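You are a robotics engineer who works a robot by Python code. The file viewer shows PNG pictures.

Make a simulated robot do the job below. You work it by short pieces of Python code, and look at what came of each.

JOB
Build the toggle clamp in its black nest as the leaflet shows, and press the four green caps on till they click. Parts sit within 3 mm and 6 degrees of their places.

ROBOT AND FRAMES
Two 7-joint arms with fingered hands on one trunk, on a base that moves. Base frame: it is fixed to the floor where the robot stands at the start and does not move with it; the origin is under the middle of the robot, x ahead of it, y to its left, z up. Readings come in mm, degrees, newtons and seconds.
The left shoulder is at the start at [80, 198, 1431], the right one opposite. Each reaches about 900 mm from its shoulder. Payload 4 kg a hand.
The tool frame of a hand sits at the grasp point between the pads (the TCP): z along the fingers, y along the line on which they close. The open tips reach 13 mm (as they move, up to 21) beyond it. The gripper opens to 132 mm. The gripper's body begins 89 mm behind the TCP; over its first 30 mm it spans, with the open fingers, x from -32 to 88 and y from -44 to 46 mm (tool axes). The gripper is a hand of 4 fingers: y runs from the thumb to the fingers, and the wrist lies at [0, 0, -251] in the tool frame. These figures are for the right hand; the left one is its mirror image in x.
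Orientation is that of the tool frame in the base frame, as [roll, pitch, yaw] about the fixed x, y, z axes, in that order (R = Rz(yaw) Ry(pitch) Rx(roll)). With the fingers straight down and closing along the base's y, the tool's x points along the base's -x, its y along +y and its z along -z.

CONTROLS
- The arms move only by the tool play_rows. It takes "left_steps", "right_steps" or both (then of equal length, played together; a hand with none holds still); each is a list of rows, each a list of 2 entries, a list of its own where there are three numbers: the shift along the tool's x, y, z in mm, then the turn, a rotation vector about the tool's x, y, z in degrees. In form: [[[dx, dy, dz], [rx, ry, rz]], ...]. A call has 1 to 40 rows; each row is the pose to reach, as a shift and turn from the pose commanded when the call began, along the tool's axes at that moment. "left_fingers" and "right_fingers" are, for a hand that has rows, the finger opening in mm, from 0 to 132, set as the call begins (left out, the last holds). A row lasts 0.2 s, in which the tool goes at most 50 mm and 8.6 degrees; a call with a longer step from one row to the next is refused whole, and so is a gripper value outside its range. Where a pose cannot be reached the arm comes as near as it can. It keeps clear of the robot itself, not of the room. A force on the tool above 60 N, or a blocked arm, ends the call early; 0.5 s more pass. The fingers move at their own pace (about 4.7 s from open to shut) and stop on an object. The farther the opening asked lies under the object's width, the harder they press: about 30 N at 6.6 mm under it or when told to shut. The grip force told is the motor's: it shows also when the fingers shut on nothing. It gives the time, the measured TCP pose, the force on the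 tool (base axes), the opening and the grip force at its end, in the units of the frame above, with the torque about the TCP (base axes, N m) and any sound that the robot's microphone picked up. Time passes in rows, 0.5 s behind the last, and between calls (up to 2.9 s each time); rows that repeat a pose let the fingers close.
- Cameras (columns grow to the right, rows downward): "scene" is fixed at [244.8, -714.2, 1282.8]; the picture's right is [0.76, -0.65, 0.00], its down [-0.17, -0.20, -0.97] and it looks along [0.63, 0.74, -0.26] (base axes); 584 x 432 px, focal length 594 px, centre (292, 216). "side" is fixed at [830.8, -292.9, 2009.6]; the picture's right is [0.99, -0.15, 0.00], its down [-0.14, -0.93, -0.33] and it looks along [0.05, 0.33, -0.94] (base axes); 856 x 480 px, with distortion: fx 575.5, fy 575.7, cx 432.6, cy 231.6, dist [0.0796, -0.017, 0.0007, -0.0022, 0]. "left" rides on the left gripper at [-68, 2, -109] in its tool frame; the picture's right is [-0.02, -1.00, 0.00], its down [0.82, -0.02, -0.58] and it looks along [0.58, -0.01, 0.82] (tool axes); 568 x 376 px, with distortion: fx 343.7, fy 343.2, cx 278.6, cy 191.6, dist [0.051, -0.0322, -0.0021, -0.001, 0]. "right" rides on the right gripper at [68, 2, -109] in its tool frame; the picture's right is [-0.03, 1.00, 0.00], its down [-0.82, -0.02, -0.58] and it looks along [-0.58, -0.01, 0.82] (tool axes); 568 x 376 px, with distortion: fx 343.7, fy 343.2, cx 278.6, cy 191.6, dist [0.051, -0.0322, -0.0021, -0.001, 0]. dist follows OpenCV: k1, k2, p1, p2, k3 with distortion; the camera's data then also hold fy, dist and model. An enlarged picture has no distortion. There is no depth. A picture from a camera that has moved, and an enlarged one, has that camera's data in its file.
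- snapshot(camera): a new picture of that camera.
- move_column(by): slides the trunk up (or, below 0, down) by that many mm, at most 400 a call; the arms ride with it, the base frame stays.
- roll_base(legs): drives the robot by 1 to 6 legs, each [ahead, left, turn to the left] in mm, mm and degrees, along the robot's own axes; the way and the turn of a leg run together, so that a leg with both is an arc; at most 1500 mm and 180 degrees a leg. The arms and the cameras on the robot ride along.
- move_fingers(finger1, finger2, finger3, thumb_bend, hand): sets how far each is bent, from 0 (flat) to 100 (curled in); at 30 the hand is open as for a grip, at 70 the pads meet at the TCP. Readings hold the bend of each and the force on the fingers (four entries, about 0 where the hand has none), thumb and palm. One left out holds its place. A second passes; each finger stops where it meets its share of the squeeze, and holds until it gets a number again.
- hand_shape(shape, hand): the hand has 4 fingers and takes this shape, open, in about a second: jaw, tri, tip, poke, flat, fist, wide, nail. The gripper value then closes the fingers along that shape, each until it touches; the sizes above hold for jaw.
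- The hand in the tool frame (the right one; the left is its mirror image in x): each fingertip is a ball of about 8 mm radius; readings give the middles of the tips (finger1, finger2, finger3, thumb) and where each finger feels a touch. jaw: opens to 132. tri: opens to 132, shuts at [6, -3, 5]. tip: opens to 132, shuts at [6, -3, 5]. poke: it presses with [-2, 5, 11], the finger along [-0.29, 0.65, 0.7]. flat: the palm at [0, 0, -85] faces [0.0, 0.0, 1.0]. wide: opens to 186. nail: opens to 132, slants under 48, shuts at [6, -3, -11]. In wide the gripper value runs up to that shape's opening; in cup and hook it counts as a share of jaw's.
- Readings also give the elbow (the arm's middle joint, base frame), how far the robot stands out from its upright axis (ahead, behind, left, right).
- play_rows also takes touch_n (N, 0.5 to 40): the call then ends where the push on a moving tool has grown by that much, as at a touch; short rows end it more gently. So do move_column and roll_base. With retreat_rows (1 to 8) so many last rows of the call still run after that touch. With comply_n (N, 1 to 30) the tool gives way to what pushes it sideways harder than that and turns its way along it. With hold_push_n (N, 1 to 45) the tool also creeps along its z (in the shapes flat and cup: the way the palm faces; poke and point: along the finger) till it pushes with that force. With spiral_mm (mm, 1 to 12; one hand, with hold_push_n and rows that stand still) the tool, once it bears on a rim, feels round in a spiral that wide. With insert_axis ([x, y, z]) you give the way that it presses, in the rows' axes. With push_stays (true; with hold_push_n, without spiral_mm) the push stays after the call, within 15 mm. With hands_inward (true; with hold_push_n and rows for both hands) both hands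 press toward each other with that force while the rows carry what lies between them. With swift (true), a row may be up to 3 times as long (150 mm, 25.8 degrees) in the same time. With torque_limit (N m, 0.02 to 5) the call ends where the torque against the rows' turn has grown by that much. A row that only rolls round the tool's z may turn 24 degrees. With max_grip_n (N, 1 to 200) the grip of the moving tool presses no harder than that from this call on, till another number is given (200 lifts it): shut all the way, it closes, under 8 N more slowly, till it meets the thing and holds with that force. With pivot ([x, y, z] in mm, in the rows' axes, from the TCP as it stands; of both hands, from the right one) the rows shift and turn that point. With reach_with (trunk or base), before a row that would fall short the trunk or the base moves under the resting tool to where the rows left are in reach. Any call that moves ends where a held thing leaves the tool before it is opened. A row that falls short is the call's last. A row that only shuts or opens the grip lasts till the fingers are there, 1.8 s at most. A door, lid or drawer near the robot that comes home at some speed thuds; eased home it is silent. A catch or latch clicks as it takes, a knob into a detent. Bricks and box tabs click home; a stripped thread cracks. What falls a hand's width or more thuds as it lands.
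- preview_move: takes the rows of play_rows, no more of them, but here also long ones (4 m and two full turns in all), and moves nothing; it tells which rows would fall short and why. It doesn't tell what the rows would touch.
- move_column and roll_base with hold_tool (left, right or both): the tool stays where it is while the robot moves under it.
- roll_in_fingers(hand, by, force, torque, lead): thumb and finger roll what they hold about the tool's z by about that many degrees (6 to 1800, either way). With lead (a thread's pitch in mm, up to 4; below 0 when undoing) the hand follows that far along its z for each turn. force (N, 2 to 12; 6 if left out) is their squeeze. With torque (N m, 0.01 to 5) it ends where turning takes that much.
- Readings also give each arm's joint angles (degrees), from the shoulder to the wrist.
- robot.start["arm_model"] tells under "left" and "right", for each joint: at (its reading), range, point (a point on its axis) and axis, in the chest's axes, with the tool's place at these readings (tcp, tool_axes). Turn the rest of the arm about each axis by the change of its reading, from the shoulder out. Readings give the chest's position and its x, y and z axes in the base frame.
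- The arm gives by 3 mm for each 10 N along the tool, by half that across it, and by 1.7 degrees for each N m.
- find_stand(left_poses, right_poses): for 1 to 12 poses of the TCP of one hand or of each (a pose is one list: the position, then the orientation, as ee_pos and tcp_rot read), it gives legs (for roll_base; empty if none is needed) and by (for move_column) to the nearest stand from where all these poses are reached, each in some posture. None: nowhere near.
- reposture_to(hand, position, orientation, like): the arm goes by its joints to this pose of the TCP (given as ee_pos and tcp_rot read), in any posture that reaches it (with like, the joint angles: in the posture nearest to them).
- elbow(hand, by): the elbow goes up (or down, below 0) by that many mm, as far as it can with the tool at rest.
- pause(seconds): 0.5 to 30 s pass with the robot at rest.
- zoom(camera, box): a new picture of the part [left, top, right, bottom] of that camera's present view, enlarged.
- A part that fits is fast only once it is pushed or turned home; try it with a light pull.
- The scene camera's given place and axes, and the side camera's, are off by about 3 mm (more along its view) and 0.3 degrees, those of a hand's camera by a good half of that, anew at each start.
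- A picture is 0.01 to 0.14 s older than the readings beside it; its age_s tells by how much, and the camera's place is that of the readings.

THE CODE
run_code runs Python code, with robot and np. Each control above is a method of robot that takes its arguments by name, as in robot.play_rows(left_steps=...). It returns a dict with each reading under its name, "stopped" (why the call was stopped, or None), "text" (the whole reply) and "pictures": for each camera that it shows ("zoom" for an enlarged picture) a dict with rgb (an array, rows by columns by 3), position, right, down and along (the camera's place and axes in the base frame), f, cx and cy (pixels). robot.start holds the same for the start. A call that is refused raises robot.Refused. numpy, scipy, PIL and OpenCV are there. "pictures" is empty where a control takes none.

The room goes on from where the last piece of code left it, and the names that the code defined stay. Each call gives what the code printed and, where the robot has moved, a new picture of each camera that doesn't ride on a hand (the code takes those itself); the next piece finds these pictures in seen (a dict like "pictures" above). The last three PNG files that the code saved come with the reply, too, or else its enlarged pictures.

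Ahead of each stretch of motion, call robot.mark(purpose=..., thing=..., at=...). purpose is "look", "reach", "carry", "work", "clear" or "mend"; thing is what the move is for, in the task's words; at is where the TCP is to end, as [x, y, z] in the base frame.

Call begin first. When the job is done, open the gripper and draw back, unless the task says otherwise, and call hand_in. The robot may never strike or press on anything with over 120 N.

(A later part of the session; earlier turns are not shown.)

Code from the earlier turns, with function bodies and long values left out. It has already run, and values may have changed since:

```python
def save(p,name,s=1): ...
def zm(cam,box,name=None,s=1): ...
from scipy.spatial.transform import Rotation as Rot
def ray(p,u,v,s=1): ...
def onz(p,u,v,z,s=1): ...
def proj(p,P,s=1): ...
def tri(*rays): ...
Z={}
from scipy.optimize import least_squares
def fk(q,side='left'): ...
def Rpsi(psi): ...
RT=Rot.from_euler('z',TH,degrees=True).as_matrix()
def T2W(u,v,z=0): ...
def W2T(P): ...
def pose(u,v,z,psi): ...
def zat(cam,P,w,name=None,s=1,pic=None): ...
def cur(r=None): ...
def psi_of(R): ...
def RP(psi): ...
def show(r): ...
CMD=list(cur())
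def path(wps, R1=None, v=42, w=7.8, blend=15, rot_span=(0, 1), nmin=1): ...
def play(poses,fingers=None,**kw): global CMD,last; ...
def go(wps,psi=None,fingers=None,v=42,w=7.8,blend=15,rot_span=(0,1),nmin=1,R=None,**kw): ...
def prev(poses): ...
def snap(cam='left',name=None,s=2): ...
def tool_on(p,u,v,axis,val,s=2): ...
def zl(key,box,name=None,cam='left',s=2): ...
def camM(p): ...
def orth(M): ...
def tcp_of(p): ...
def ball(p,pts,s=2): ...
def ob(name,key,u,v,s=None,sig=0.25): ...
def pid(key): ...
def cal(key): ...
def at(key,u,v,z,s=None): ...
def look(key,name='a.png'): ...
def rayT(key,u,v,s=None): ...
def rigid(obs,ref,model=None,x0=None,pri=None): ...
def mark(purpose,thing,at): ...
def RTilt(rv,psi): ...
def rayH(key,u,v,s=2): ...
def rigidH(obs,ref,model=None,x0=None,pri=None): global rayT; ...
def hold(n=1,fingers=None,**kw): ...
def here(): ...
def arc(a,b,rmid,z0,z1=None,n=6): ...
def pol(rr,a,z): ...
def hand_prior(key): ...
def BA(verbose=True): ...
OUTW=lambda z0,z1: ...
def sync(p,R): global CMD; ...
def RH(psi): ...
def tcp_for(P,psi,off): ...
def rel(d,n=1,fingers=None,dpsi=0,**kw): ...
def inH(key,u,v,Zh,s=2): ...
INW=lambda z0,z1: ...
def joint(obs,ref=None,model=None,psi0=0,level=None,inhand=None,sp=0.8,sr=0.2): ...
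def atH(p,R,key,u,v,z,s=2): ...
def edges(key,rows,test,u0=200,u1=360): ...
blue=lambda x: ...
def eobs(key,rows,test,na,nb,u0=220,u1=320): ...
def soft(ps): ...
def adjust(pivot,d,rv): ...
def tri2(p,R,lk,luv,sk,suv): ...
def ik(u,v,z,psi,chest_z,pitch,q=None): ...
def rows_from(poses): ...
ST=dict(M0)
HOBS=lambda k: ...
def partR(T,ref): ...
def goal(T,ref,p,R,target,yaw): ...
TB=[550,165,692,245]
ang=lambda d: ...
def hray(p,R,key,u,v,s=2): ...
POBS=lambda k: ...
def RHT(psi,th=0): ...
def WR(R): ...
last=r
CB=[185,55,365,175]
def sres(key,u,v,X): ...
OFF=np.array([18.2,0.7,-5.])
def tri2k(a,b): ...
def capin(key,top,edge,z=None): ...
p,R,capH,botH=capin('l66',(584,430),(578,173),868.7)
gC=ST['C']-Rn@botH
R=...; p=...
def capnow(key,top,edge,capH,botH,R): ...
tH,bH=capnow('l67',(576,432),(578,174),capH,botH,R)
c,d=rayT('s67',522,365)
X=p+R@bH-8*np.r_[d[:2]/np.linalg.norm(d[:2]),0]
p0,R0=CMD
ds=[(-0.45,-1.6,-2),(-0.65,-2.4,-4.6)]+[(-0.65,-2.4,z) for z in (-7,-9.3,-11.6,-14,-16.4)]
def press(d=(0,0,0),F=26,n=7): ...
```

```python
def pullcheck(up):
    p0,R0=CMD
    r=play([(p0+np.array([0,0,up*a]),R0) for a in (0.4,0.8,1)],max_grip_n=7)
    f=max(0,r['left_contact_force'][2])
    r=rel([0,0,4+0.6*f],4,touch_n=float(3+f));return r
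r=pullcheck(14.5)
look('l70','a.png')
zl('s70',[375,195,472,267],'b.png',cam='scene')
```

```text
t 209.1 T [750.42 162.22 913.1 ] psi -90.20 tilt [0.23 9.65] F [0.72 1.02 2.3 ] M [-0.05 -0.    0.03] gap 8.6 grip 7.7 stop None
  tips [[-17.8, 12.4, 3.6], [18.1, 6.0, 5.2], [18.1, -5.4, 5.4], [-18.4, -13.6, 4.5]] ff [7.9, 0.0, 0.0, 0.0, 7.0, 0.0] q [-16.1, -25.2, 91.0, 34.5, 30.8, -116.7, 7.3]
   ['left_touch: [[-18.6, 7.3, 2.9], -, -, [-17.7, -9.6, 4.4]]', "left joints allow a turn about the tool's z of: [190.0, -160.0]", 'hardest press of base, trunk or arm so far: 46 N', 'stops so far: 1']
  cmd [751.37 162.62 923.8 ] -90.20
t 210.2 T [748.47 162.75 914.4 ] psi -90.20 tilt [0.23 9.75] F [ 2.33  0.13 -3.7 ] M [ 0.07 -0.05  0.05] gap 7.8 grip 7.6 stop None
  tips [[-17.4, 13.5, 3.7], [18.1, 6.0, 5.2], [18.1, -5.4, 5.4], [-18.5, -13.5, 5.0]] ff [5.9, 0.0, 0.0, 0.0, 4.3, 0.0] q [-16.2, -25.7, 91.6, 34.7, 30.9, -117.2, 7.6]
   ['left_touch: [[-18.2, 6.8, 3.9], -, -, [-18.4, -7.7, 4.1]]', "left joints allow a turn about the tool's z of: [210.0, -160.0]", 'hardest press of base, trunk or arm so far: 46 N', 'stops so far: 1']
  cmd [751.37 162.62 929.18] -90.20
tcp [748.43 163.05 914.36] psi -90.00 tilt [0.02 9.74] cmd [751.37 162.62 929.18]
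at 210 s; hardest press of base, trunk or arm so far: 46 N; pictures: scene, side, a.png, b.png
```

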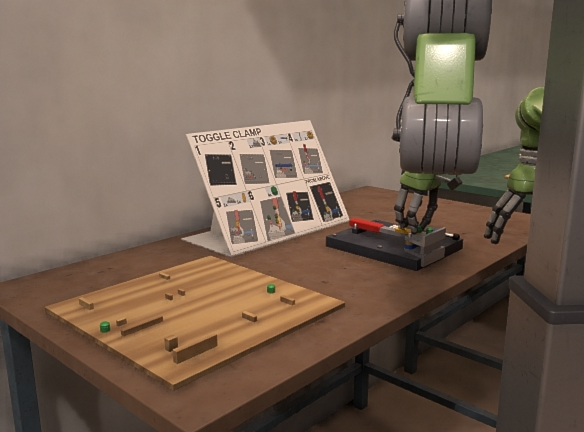

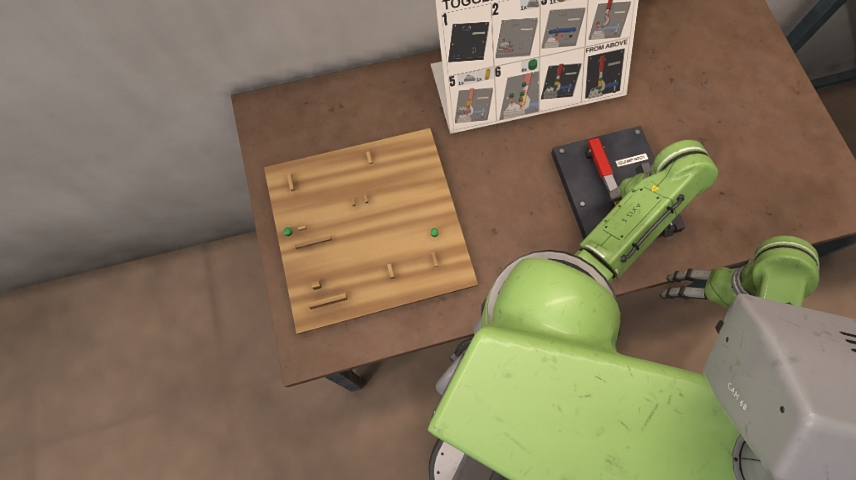

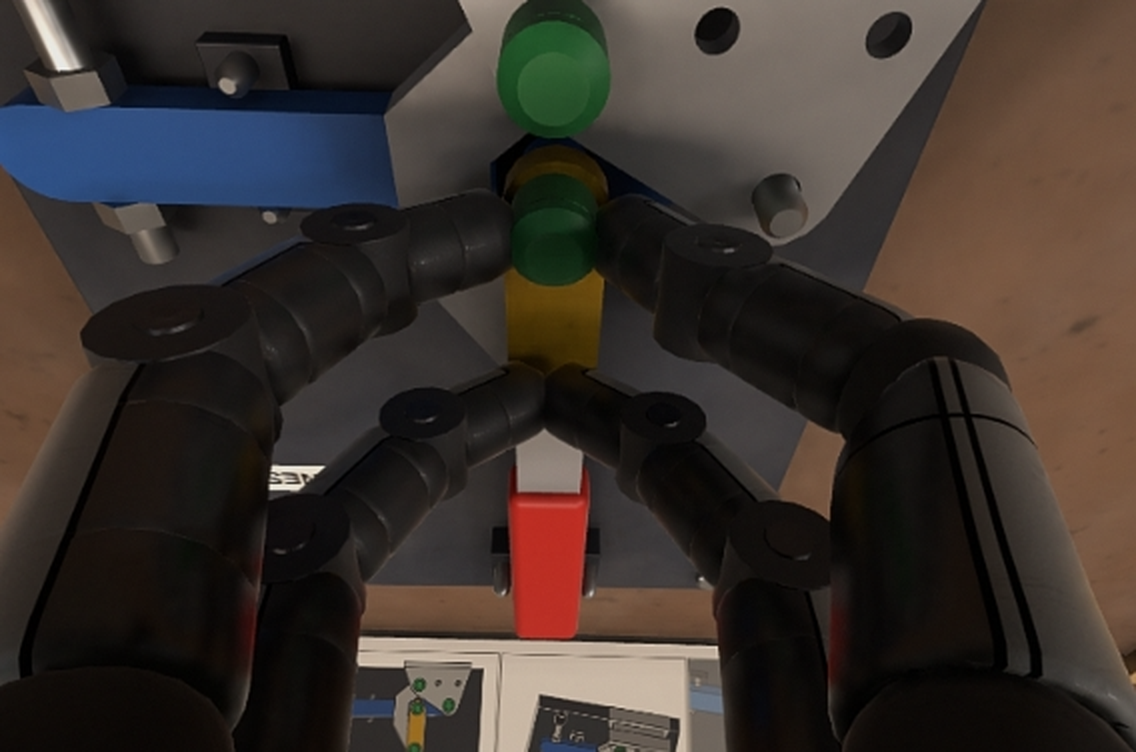

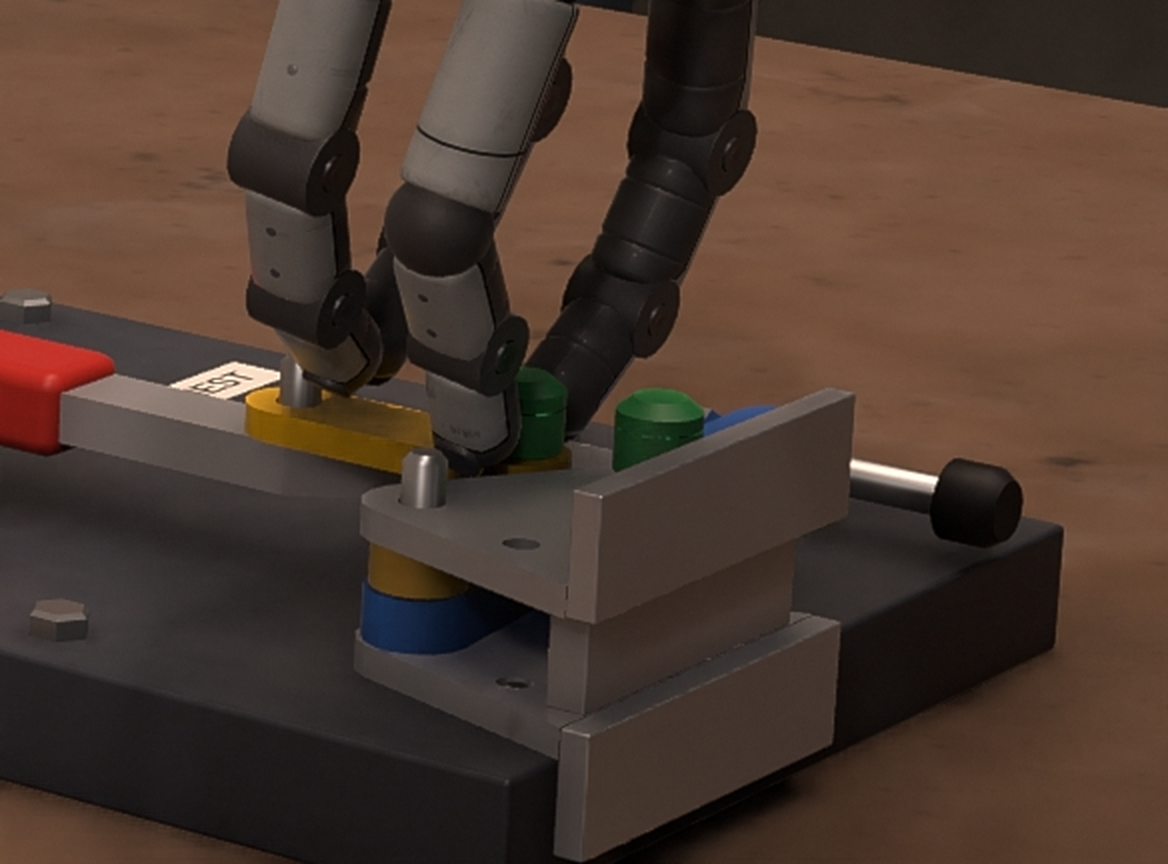

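```python
mark('clear','green cap',W2T(cur()[0])+[0,0,32])
r=rel([0.8,0,-1],2,28,max_grip_n=200)
look('l71','a.png');sync(*hand_prior('l71'))
def ikp(ps,pitch=13):
    C=np.array(last['chest axes']).T;c=np.array(last['chest position'],float);q=np.array(last['left_joint angles'],float);out=[]
    for P,Rw in ps:
        P=C.T@(P-c);Rr=C.T@Rw
        def f(q):
            a,b,_=fk(q);return np.r_[(a-P)/10,Rot.from_matrix(b@Rr.T).as_rotvec(degrees=True),q[1]+q[2]+q[3]-90-pitch]
        q=least_squares(f,q).x;out.append(np.round(q))
    return np.array(out)
h=here()
Rc=RHT(-160,10);gc=np.r_[ST['cap4'][:2],860.7]-Rc@OFF;print(gc)
ps=soft(path([h+[0,0,34],pol(447,46,952),pol(450,58,948),pol(440,76,935),pol(385,91,912),gc+[0,3,30],gc+[0,0,8]],WR(Rc),v=40,blend=12,rot_span=(0.12,0.88)))
print(len(ps));prev(ps);print(np.c_[np.round([W2T(x[0]) for x in ps]),ikp(ps)])
```

```text
t 212.0 T [750.83 162.28 915.2 ] psi -90.20 tilt [0.23 9.75] F [-0.1   1.72  0.5 ] M [0.01 0.04 0.01] gap 27.9 grip 0.0 stop None
  tips [[-18.4, 22.0, 5.3], [17.7, 21.6, 4.7], [17.3, -21.9, 5.9], [-17.1, -21.9, 5.0]] ff [0.1, 0.1, 0.0, 0.0, 1.7, 0.1] q [-16.3, -25.2, 91.5, 34.4, 30.9, -117.3, 7.7]
   ['left_touch: [-, -, -, [-23.6, -25.2, 14.3]]', "left joints allow a turn about the tool's z of: [190.0, -160.0]", 'hardest press of base, trunk or arm so far: 46 N', 'stops so far: 1']
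  cmd [752.17 162.62 928.18] -90.20
tcp [750.62 161.88 914.8 ] psi -90.13 tilt [0.11 9.83] cmd [752.17 162.62 928.18]
[378.7  231.52 868.78]
18
every row is in reach
left fingertips at the last pose, as now bent (base frame): [[904.0, 87.0, 869.0], [936.0, 103.0, 875.0], [916.0, 142.0, 874.0], [884.0, 126.0, 869.0]]
[[ 751.  162.  930.  -16.  -25.   92.   36.   33. -121.    9.]
 [ 741.  179.  949.  -14.  -25.   99.   30.   33. -120.    6.]
 [ 723.  212.  951.   -8.  -25.   99.   29.   33. -118.   -4.]
 [ 701.  243.  951.   -2.  -24.   99.   29.   33. -116.  -16.]
 [ 672.  267.  950.    4.  -26.   99.   30.   34. -115.  -29.]
 [ 642.  291.  948.   10.  -26.   98.   30.   36. -114.  -41.]
 [ 607.  307.  945.   16.  -27.   98.   32.   38. -114.  -54.]
 [ 571.  319.  942.   22.  -28.   97.   34.   40. -114.  -65.]
 [ 536.  331.  938.   28.  -27.   96.   35.   43. -115.  -77.]
 [ 499.  338.  934.   34.  -27.   94.   36.   45. -117.  -88.]
 [ 463.  327.  927.   40.  -30.   93.   40.   48. -119.  -98.]
 [ 428.  314.  919.   45.  -33.   92.   44.   51. -121. -108.]
 [ 395.  297.  912.   51.  -35.   90.   48.   53. -124. -118.]
 [ 384.  262.  904.   53.  -43.   90.   56.   55. -126. -123.]
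 [ 379.  236.  891.   55.  -48.   85.   66.   55. -127. -125.]
 [ 379.  233.  881.   55.  -46.   81.   69.   55. -127. -125.]
 [ 379.  232.  878.   55.  -46.   79.   70.   55. -127. -125.]
 [ 379.  232.  877.   55.  -45.   79.   70.   55. -127. -125.]]
at 212 s; hardest press of base, trunk or arm so far: 46 N; pictures: scene, side, a.png
```

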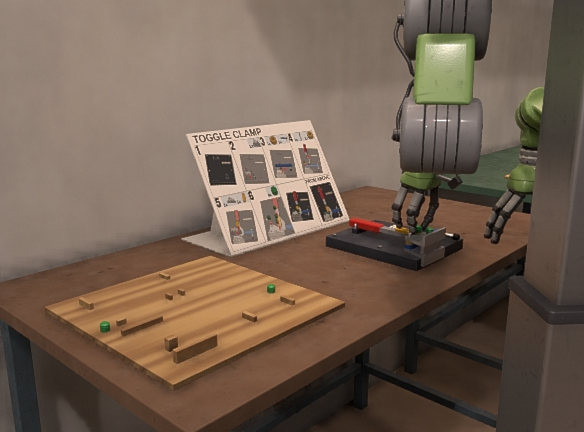

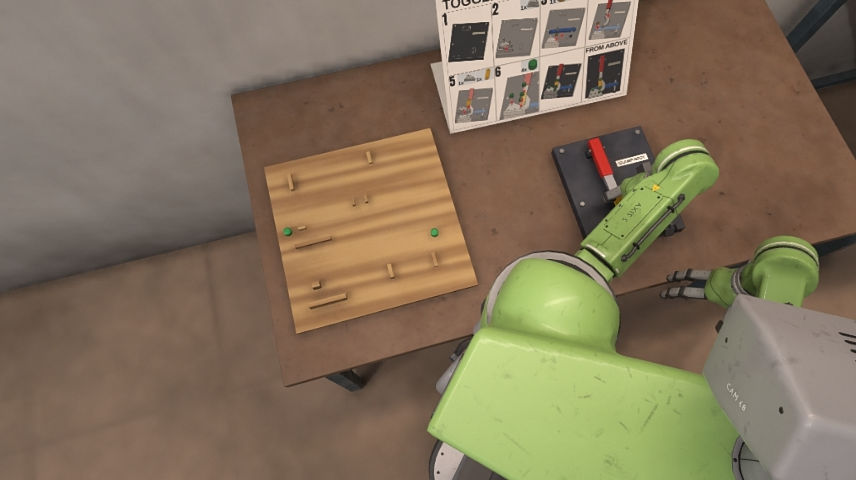

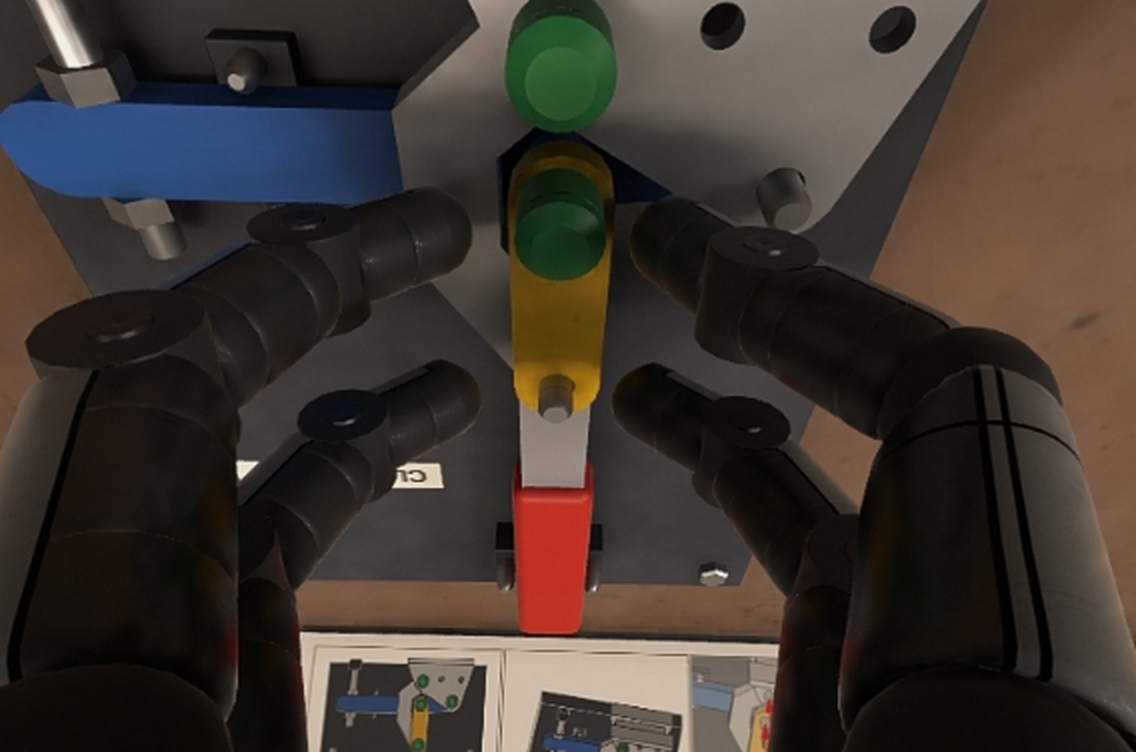

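```python
for psi,th in ((-160,0),(-140,0),(-175,0),(-175,10)):
    Rc=RHT(psi,th);gc=np.r_[ST['cap4'][:2],860.7]-Rc@OFF
    ps=soft(path([h+[0,0,34],pol(447,46,950),pol(445,58,946),pol(425,76,928),pol(385,89,902),gc+[0,6,24],gc+[0,0,6]],WR(Rc),v=40,blend=12,rot_span=(0.12,0.85)))
    for pit in (14,18):
        q=ikp(ps,pit);print(psi,th,pit,q[-8:,:2].tolist(),q[-1])
q=np.array([50,-40,80,66,55,-127,-125.]);print(fk(q)[2])
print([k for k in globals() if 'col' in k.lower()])
p=robot.snapshot(camera='scene')['pictures']['scene']; save(p,'b.png',2);Z['s71']=p;p['r']=last
```

```text
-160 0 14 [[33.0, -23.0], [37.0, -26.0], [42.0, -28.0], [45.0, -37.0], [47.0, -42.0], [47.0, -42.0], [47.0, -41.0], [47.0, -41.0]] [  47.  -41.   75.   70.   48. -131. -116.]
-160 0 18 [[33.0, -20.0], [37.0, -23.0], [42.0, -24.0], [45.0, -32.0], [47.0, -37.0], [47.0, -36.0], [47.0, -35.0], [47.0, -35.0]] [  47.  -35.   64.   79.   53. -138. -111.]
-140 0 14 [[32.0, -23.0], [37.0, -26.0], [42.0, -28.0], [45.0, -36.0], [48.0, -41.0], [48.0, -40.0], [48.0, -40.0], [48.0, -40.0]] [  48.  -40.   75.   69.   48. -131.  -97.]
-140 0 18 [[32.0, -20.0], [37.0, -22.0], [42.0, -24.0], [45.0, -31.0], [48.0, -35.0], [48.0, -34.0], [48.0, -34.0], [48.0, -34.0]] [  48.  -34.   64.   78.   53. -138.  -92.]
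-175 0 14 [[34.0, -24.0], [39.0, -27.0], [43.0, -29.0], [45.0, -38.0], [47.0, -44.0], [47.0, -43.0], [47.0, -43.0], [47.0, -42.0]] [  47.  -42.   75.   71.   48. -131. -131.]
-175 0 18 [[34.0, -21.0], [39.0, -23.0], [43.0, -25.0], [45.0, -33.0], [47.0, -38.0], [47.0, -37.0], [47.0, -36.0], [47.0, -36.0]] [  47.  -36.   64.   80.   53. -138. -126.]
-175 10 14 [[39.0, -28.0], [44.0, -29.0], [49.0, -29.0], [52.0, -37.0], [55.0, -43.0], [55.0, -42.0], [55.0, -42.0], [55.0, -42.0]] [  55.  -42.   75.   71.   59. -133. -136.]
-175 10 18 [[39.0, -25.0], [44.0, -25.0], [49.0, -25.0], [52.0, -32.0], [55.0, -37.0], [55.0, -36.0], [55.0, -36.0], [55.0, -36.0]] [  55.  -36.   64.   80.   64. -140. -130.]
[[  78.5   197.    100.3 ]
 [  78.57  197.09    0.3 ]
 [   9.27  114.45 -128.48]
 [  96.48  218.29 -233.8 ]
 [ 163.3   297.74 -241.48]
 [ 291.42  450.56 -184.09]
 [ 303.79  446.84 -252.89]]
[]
at 212 s; hardest press of base, trunk or arm so far: 46 N; pictures: b.png
```

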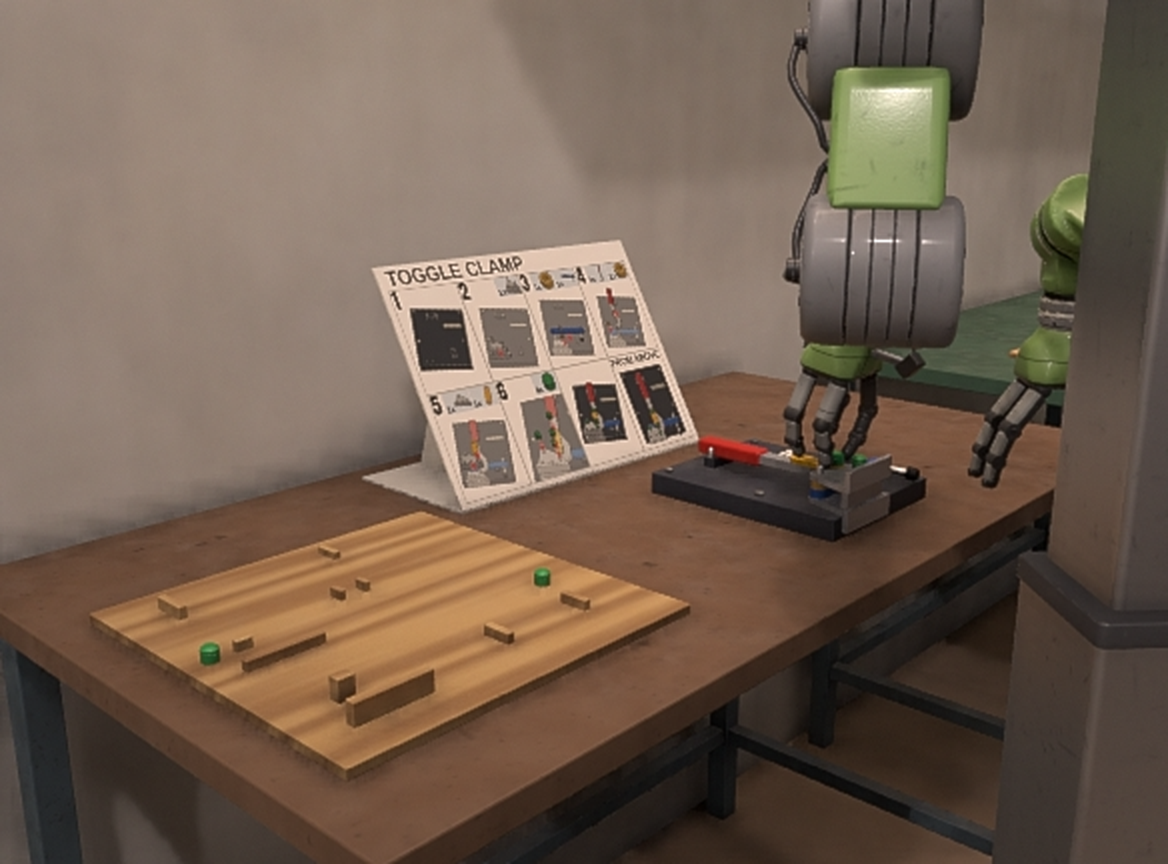

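```python
bx,by,hd=last['robot x, y, heading']
def toRob(P): return RH(-hd)@(np.array(P)-[bx,by,0])
for uv in ((1105,2),(1050,550),(1020,555)):
    c,d=rayT('s71',*uv);c=toRob(T2W(*c));d=RH(-hd)@RT@d
    print(uv,[np.round(c+d*(y-c[1])/d[1]) for y in (90,100,110,120,130)])
# housing size from the picture
q=np.array(last['left_joint angles']);C=np.array(last['chest axes']).T;J3=W2T(C@fk(q)[2][2]+last['chest position'])
for uv in ((800,270),(966,270),(880,197),(880,346)):
    c,d=rayT('s71',*uv);print(np.linalg.norm(np.cross(J3-c,d)))
```

```text
(1105, 2) [array([   5.,   90., 1344.]), array([ -16.,  100., 1343.]), array([ -36.,  110., 1341.]), array([ -57.,  120., 1339.]), array([ -77.,  130., 1337.])]
(1050, 550) [array([ -1.,  90., 981.]), array([-21., 100., 989.]), array([-41., 110., 997.]), array([ -62.,  120., 1005.]), array([ -82.,  130., 1013.])]
(1020, 555) [array([ 45.,  90., 960.]), array([ 24., 100., 968.]), array([  2., 110., 977.]), array([-20., 120., 985.]), array([-41., 130., 994.])]
53.72800667128889
52.9744802285337
46.58024267010118
51.38883991675183
at 212 s; hardest press of base, trunk or arm so far: 46 N; pictures: none, as the robot has not moved
```

```python
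def colclear(q,r=62,cx=-68,cy=127):
    a=np.radians(q[0]);D=168*np.sin(np.radians(-q[1]))+r;b=-np.array([np.cos(a),np.sin(a)]);n=np.array([-b[1],b[0]])
    P=np.array([[80,198]+b*D+n*t for t in np.linspace(-53,53,41)]+[[80,198]+b*(D-t)+n*s for t in np.linspace(0,100,21) for s in (-53,53)])
    dx=P[:,0]-cx;dy=P[:,1]-cy
    return float(np.min(np.where((dx>0)&(dy>0),np.hypot(dx,dy),np.maximum(dx,dy))))
print('link hover',colclear([44.7,-28.4]))
for psi,th in ((-175,10),(-185,15),(-180,15),(-180,18)):
    Rc=RHT(psi,th);gc=np.r_[ST['cap4'][:2],860.7]-Rc@OFF
    ps=soft(path([h+[0,0,34],pol(447,46,950),pol(450,58,946),pol(430,76,928),pol(385,90,904),gc+[0,6,26],gc+[0,0,7]],WR(Rc),v=40,blend=12,rot_span=(0.1,0.82)))
    for pit in (12,17):
        q=ikp(ps,pit);print(psi,th,pit,[round(colclear(x)) for x in q],q[-1])
    prev(ps)
```

```text
link hover 13.249735363367435
-175 10 12 [56, 52, 38, 28, 17, 18, 23, 20, 21, 23, 23, 17, 11, 12, 3, 0, 1, 1, 1] [  55.  -45.   80.   66.   57. -129. -138.]
-175 10 17 [56, 52, 39, 30, 23, 26, 30, 30, 29, 33, 34, 28, 21, 20, 10, 8, 10, 10, 11] [  55.  -37.   67.   77.   63. -138. -131.]
every row is in reach
left fingertips at the last pose, as now bent (base frame): [[899.0, 85.0, 868.0], [933.0, 92.0, 874.0], [925.0, 135.0, 873.0], [890.0, 128.0, 868.0]]
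-185 15 12 [56, 50, 38, 26, 16, 12, 17, 17, 16, 18, 24, 23, 20, 19, 22, 14, 11, 14, 14, 14] [  59.  -41.   79.   65.   66. -136. -146.]
-185 15 17 [56, 49, 38, 29, 20, 20, 25, 24, 26, 28, 34, 34, 31, 31, 31, 22, 19, 22, 22, 22] [  59.  -34.   65.   76.   73. -146. -137.]
every row is in reach
left fingertips at the last pose, as now bent (base frame): [[895.0, 85.0, 868.0], [930.0, 86.0, 877.0], [929.0, 130.0, 876.0], [894.0, 129.0, 868.0]]
-180 15 12 [56, 50, 38, 26, 13, 14, 15, 15, 16, 19, 22, 16, 14, 21, 13, 12, 13, 13, 13] [  59.  -42.   79.   65.   65. -134. -143.]
-180 15 17 [56, 49, 38, 29, 19, 22, 23, 23, 26, 30, 33, 26, 26, 29, 21, 20, 21, 21, 21] [  59.  -35.   65.   77.   72. -143. -134.]
every row is in reach
left fingertips at the last pose, as now bent (base frame): [[897.0, 85.0, 868.0], [931.0, 89.0, 877.0], [926.0, 133.0, 876.0], [892.0, 128.0, 868.0]]
-180 18 12 [56, 50, 38, 26, 12, 9, 13, 10, 11, 16, 18, 14, 19, 25, 18, 17, 18, 18, 18] [  61.  -41.   77.   65.   69. -136. -142.]
-180 18 17 [56, 49, 38, 28, 17, 16, 20, 20, 21, 27, 29, 25, 29, 33, 26, 25, 26, 27, 27] [  61.  -33.   64.   77.   77. -146. -133.]
every row is in reach
left fingertips at the last pose, as now bent (base frame): [[897.0, 85.0, 868.0], [931.0, 89.0, 879.0], [926.0, 132.0, 878.0], [892.0, 128.0, 868.0]]
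at 212 s; hardest press of base, trunk or arm so far: 46 N; pictures: scene, side
```

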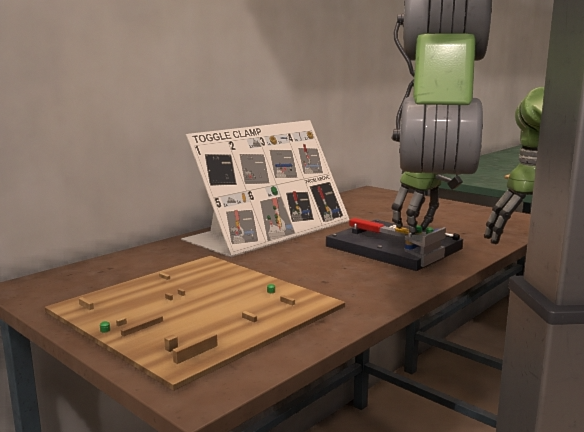

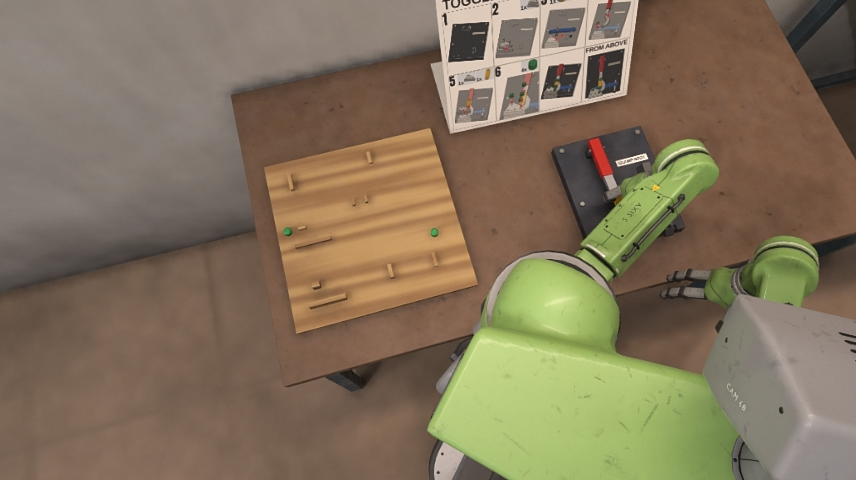

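```python
Rc=RHT(-182,15);gc=np.r_[ST['cap4'][:2],860.7]-Rc@OFF
mark('reach','green cap',gc)
ps=soft(path([h+[0,0,34],pol(455,46,950),pol(462,58,946),pol(436,76,928),pol(388,90,904),gc+[0,6,27],gc+[0,0,8]],WR(Rc),v=40,blend=12,rot_span=(0.1,0.82)))
print([round(colclear(x)) for x in ikp(ps,12)])
r=play(ps)
print(colclear(r['left_joint angles']))
look('l72','a.png')
zl('s72',[225,250,322,322],'b.png',cam='scene')
zl('l72z',CB,'c.png')
```

```text
[56, 52, 40, 31, 22, 23, 27, 24, 23, 26, 29, 26, 19, 19, 22, 13, 12, 13, 13, 13]
t 216.5 T [377.59 224.39 878.7 ] psi -181.70 tilt [14.82 -0.54] F [ 1.4  -0.06  0.  ] M [-0.03  0.01  0.  ] gap 26.0 grip 0.1 stop None
  tips [[-18.4, 22.0, 5.3], [17.7, 21.6, 4.7], [17.3, -21.9, 5.9], [-18.4, -21.8, 6.1]] ff [0.0, 0.0, 0.0, 0.1, 0.1, 0.0] q [59.2, -42.0, 78.9, 65.2, 65.2, -135.0, -143.5]
   ["left joints allow a turn about the tool's z of: [50.0, -320.0]", 'hardest press of base, trunk or arm so far: 46 N', 'stops so far: 1']
  cmd [379.21 225.16 878.24] -182.00
13.167710995067182
tcp [376.85 225.96 877.71] psi -181.64 tilt [14.74 -0.53] cmd [379.21 225.16 878.24]
at 216 s; hardest press of base, trunk or arm so far: 46 N; pictures: scene, side, a.png, b.png, c.png
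```

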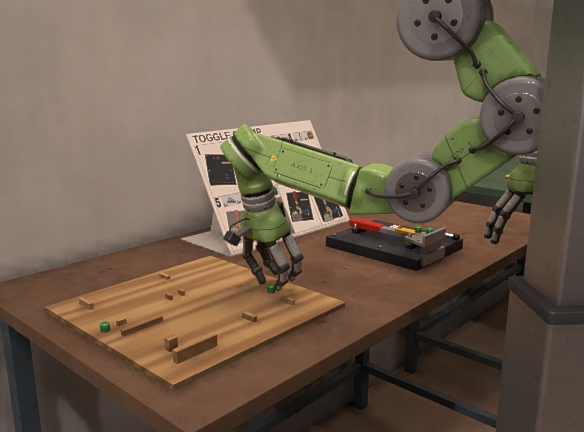

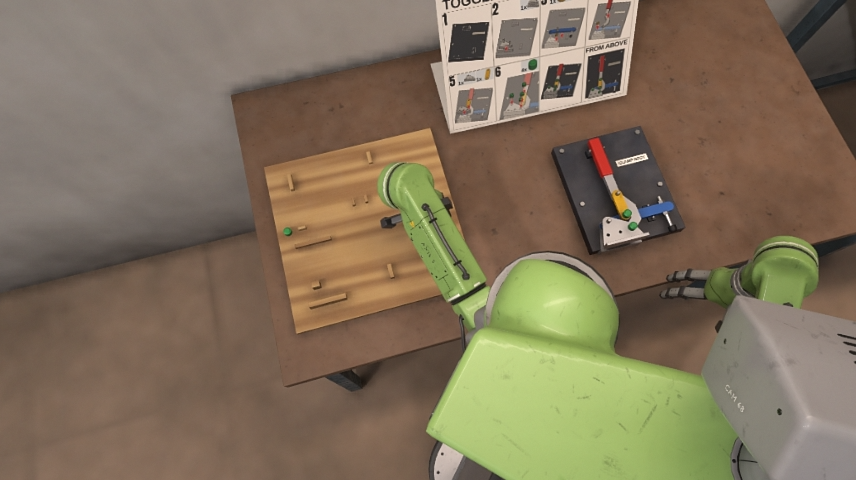

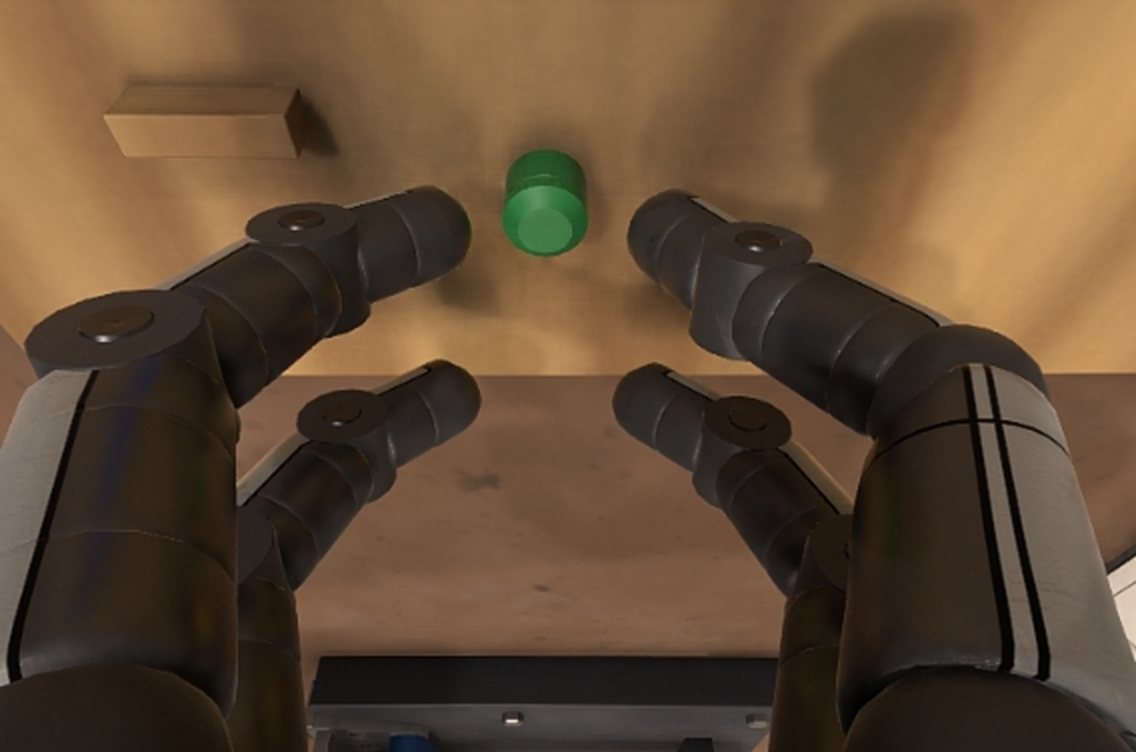

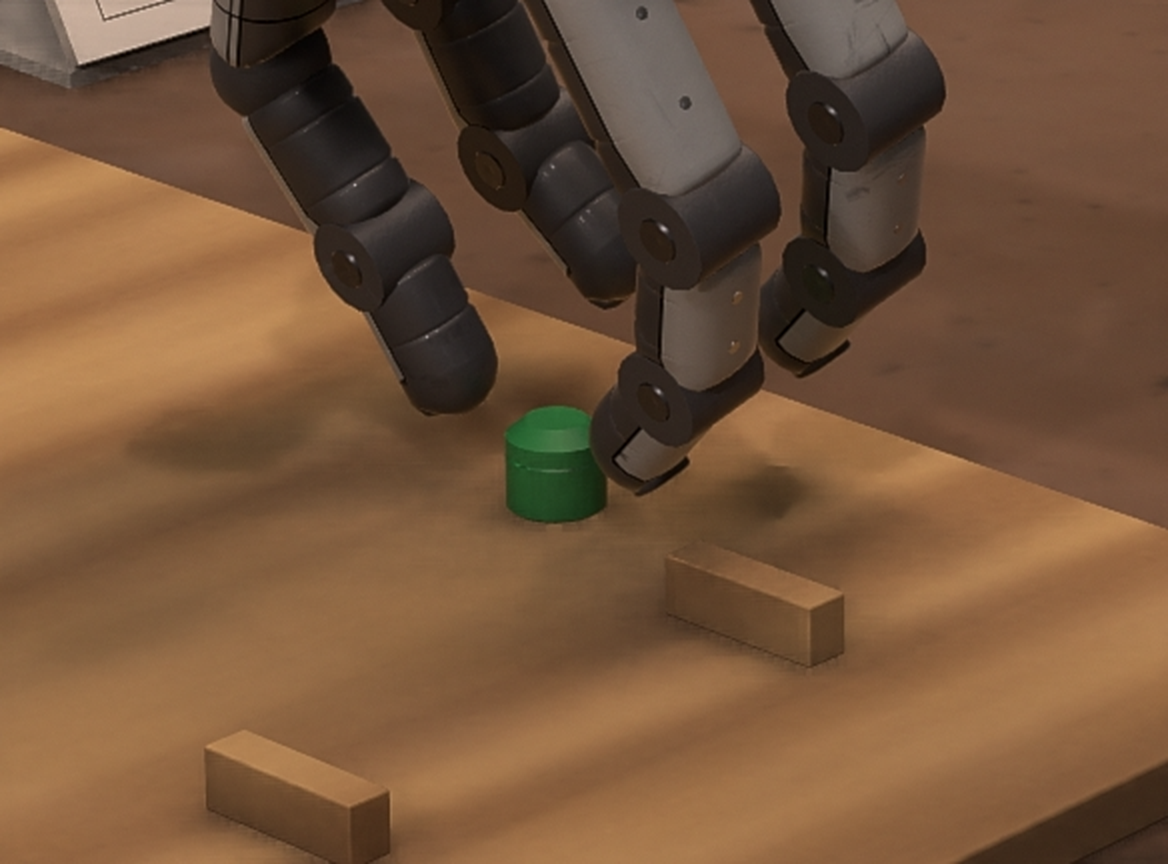

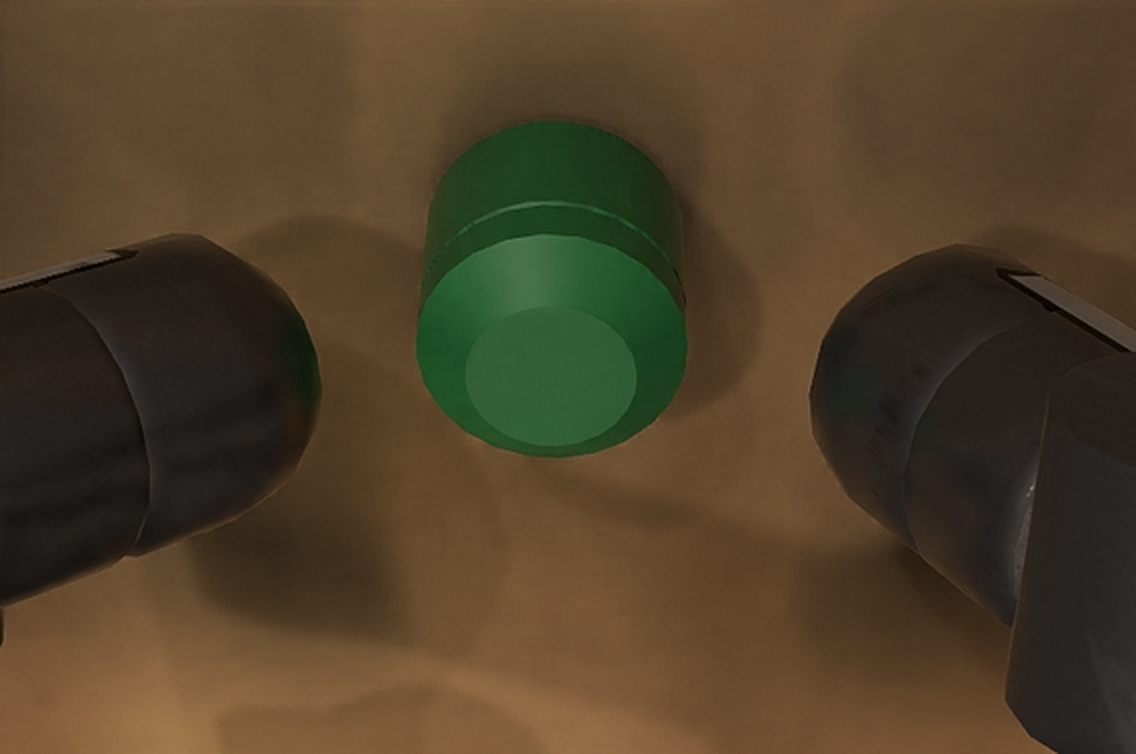

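```python
OFF=np.array([18.2,0.0,-5.])
p,R=joint([('S','cap4','l72z',551,376)])
for uv,hh in (((449,365),(18.5,-21.4,-5.2)),):
    c,d=rayT('s72',*uv);X=p+R@np.array(hh);print(c+d*((X-c)@d)-X)
for z in (877.5,878,878.5):
    pp=np.r_[p[:2],z];cc=atH(pp,R,'l72z',551,376,863.15);print(z,np.r_[cc[:2],860.7]-(pp+R@OFF),np.linalg.norm(atH(pp,R,'l72z',416.5,343,860.6)-atH(pp,R,'l72z',688,349,860.6)))
zl('t72',TB,'a.png',cam='side',s=1.5)
zl('s72n',[375,195,472,267],'b.png',cam='scene')
```

```text
hand [376.68 225.55 877.77] d [-0.54  0.38 -0.43  0.01  0.   -0.01] cmd [379.21 225.16 878.24] res/sig [0.1]
[ 0.09 -0.8  -1.31]
877.5 [ 2.33 -0.99 -7.27] 15.864627175132934
878 [ 2.72 -1.01 -7.77] 15.940754046547594
878.5 [ 3.1  -1.03 -8.27] 16.016880917962222
at 216 s; hardest press of base, trunk or arm so far: 46 N; pictures: a.png, b.png
```

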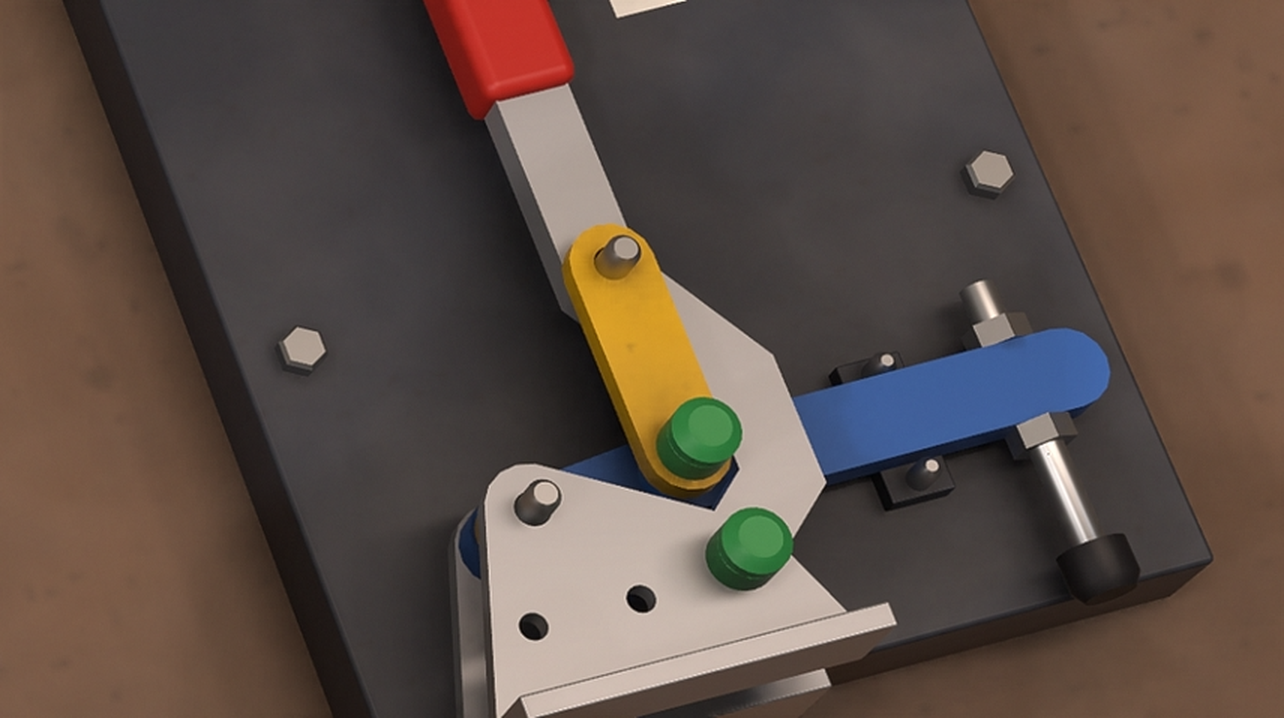

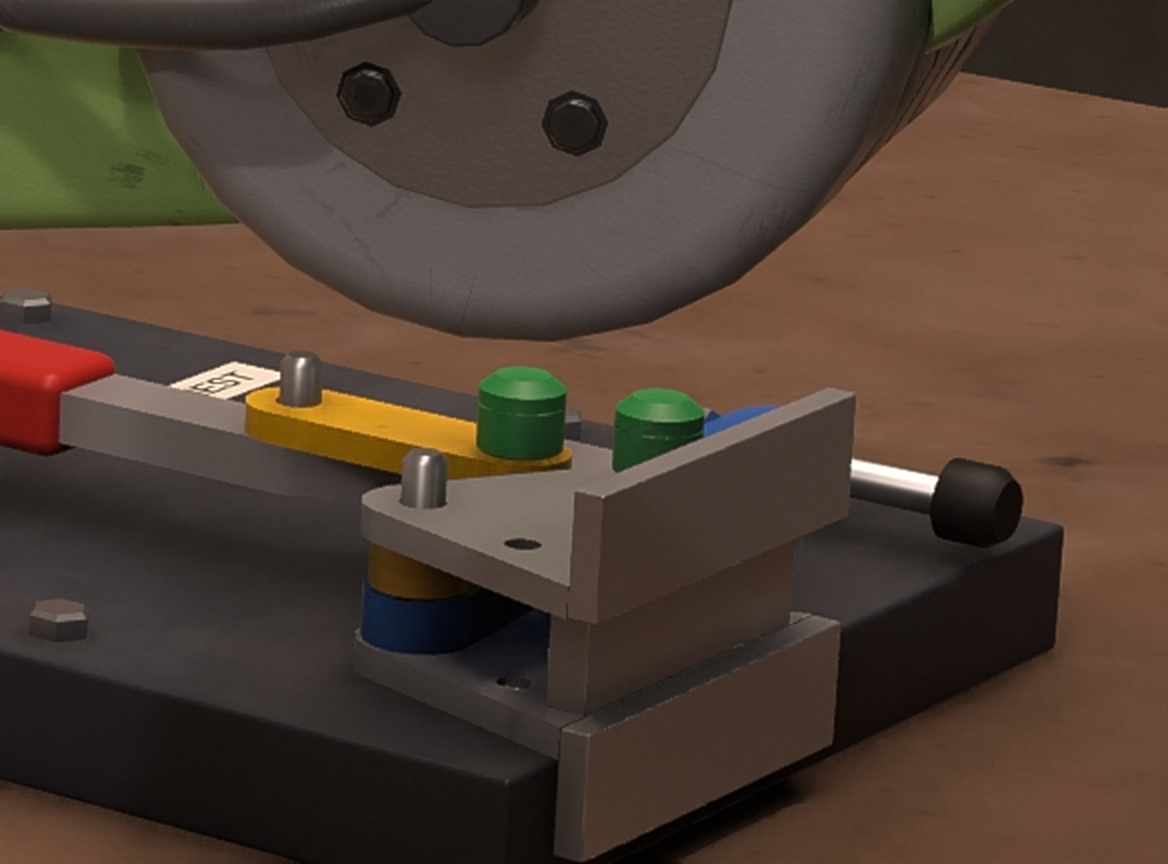

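```python
dC=tri2k(('t72',712,424),('s72n',523,375))-tri2k(('t58',705,434),('s60',522,402));print(dC);ST['capC']=ST['C']+dC
ST['D']=ST['D']+at('t72',624,248.5,905.3)-at('t58',625,248,905.3)
ST['A']=ST['A']+at('t72',543.5,494.5,905.3)-at('t58',545,493,905.3)
p0,R0=CMD
r=play([(p0+RT@np.array(d),R0) for d in [(1.6,-0.7,-3.3),(2.45,-1,-6.4),(2.45,-1,-7.4)]])
r=hold(3,0,max_grip_n=7)
look('l73','a.png')
zl('l73z',CB,'c.png')
```

```text
[0.18 0.34 5.13]
t 217.3 T [380.44 223.76 870.1 ] psi -181.70 tilt [14.82 -0.54] F [-0.46  0.36  0.4 ] M [ 0.02 -0.03 -0.01] gap 26.0 grip 0.0 stop None
  tips [[-18.4, 22.0, 5.3], [17.7, 21.6, 4.7], [17.3, -21.9, 5.9], [-18.4, -21.8, 6.1]] ff [0.1, 0.1, 0.1, 0.0, 0.1, 0.0] q [58.8, -41.9, 77.5, 65.8, 64.1, -133.5, -144.3]
   ["left joints allow a turn about the tool's z of: [50.0, -320.0]", 'hardest press of base, trunk or arm so far: 46 N', 'stops so far: 1']
  cmd [381.66 224.16 870.84] -182.00
t 219.6 T [380.43 223.66 870.  ] psi -181.70 tilt [14.82 -0.54] F [-0.54 -0.34 -0.2 ] M [-0.   -0.02  0.  ] gap 6.1 grip 7.2 stop None
  tips [[-18.1, 15.1, 5.2], [18.3, 7.4, 5.0], [18.1, -3.8, 4.7], [-18.6, -11.9, 5.3]] ff [5.8, 0.0, 0.1, 0.0, 6.0, 0.1] q [58.8, -41.9, 77.5, 65.8, 64.1, -133.5, -144.3]
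   ['left_mean force: [0.02, 0.08, 0.24]', 'left_touch: [[-20.0, 8.4, 4.8], -, -, [-19.0, -6.0, 4.3]]', 'right_mean force: [0.02, -0.11, 0.01]', "left joints allow a turn about the tool's z of: [50.0, -320.0]", 'hardest press of base, trunk or arm so far: 46 N', 'stops so far: 1']
  cmd [381.66 224.16 870.84] -182.00
tcp [379.84 223.81 870.83] psi -181.69 tilt [14.76 -0.44] cmd [381.66 224.16 870.84]
at 220 s; hardest press of base, trunk or arm so far: 46 N; pictures: scene, side, a.png, c.png
```

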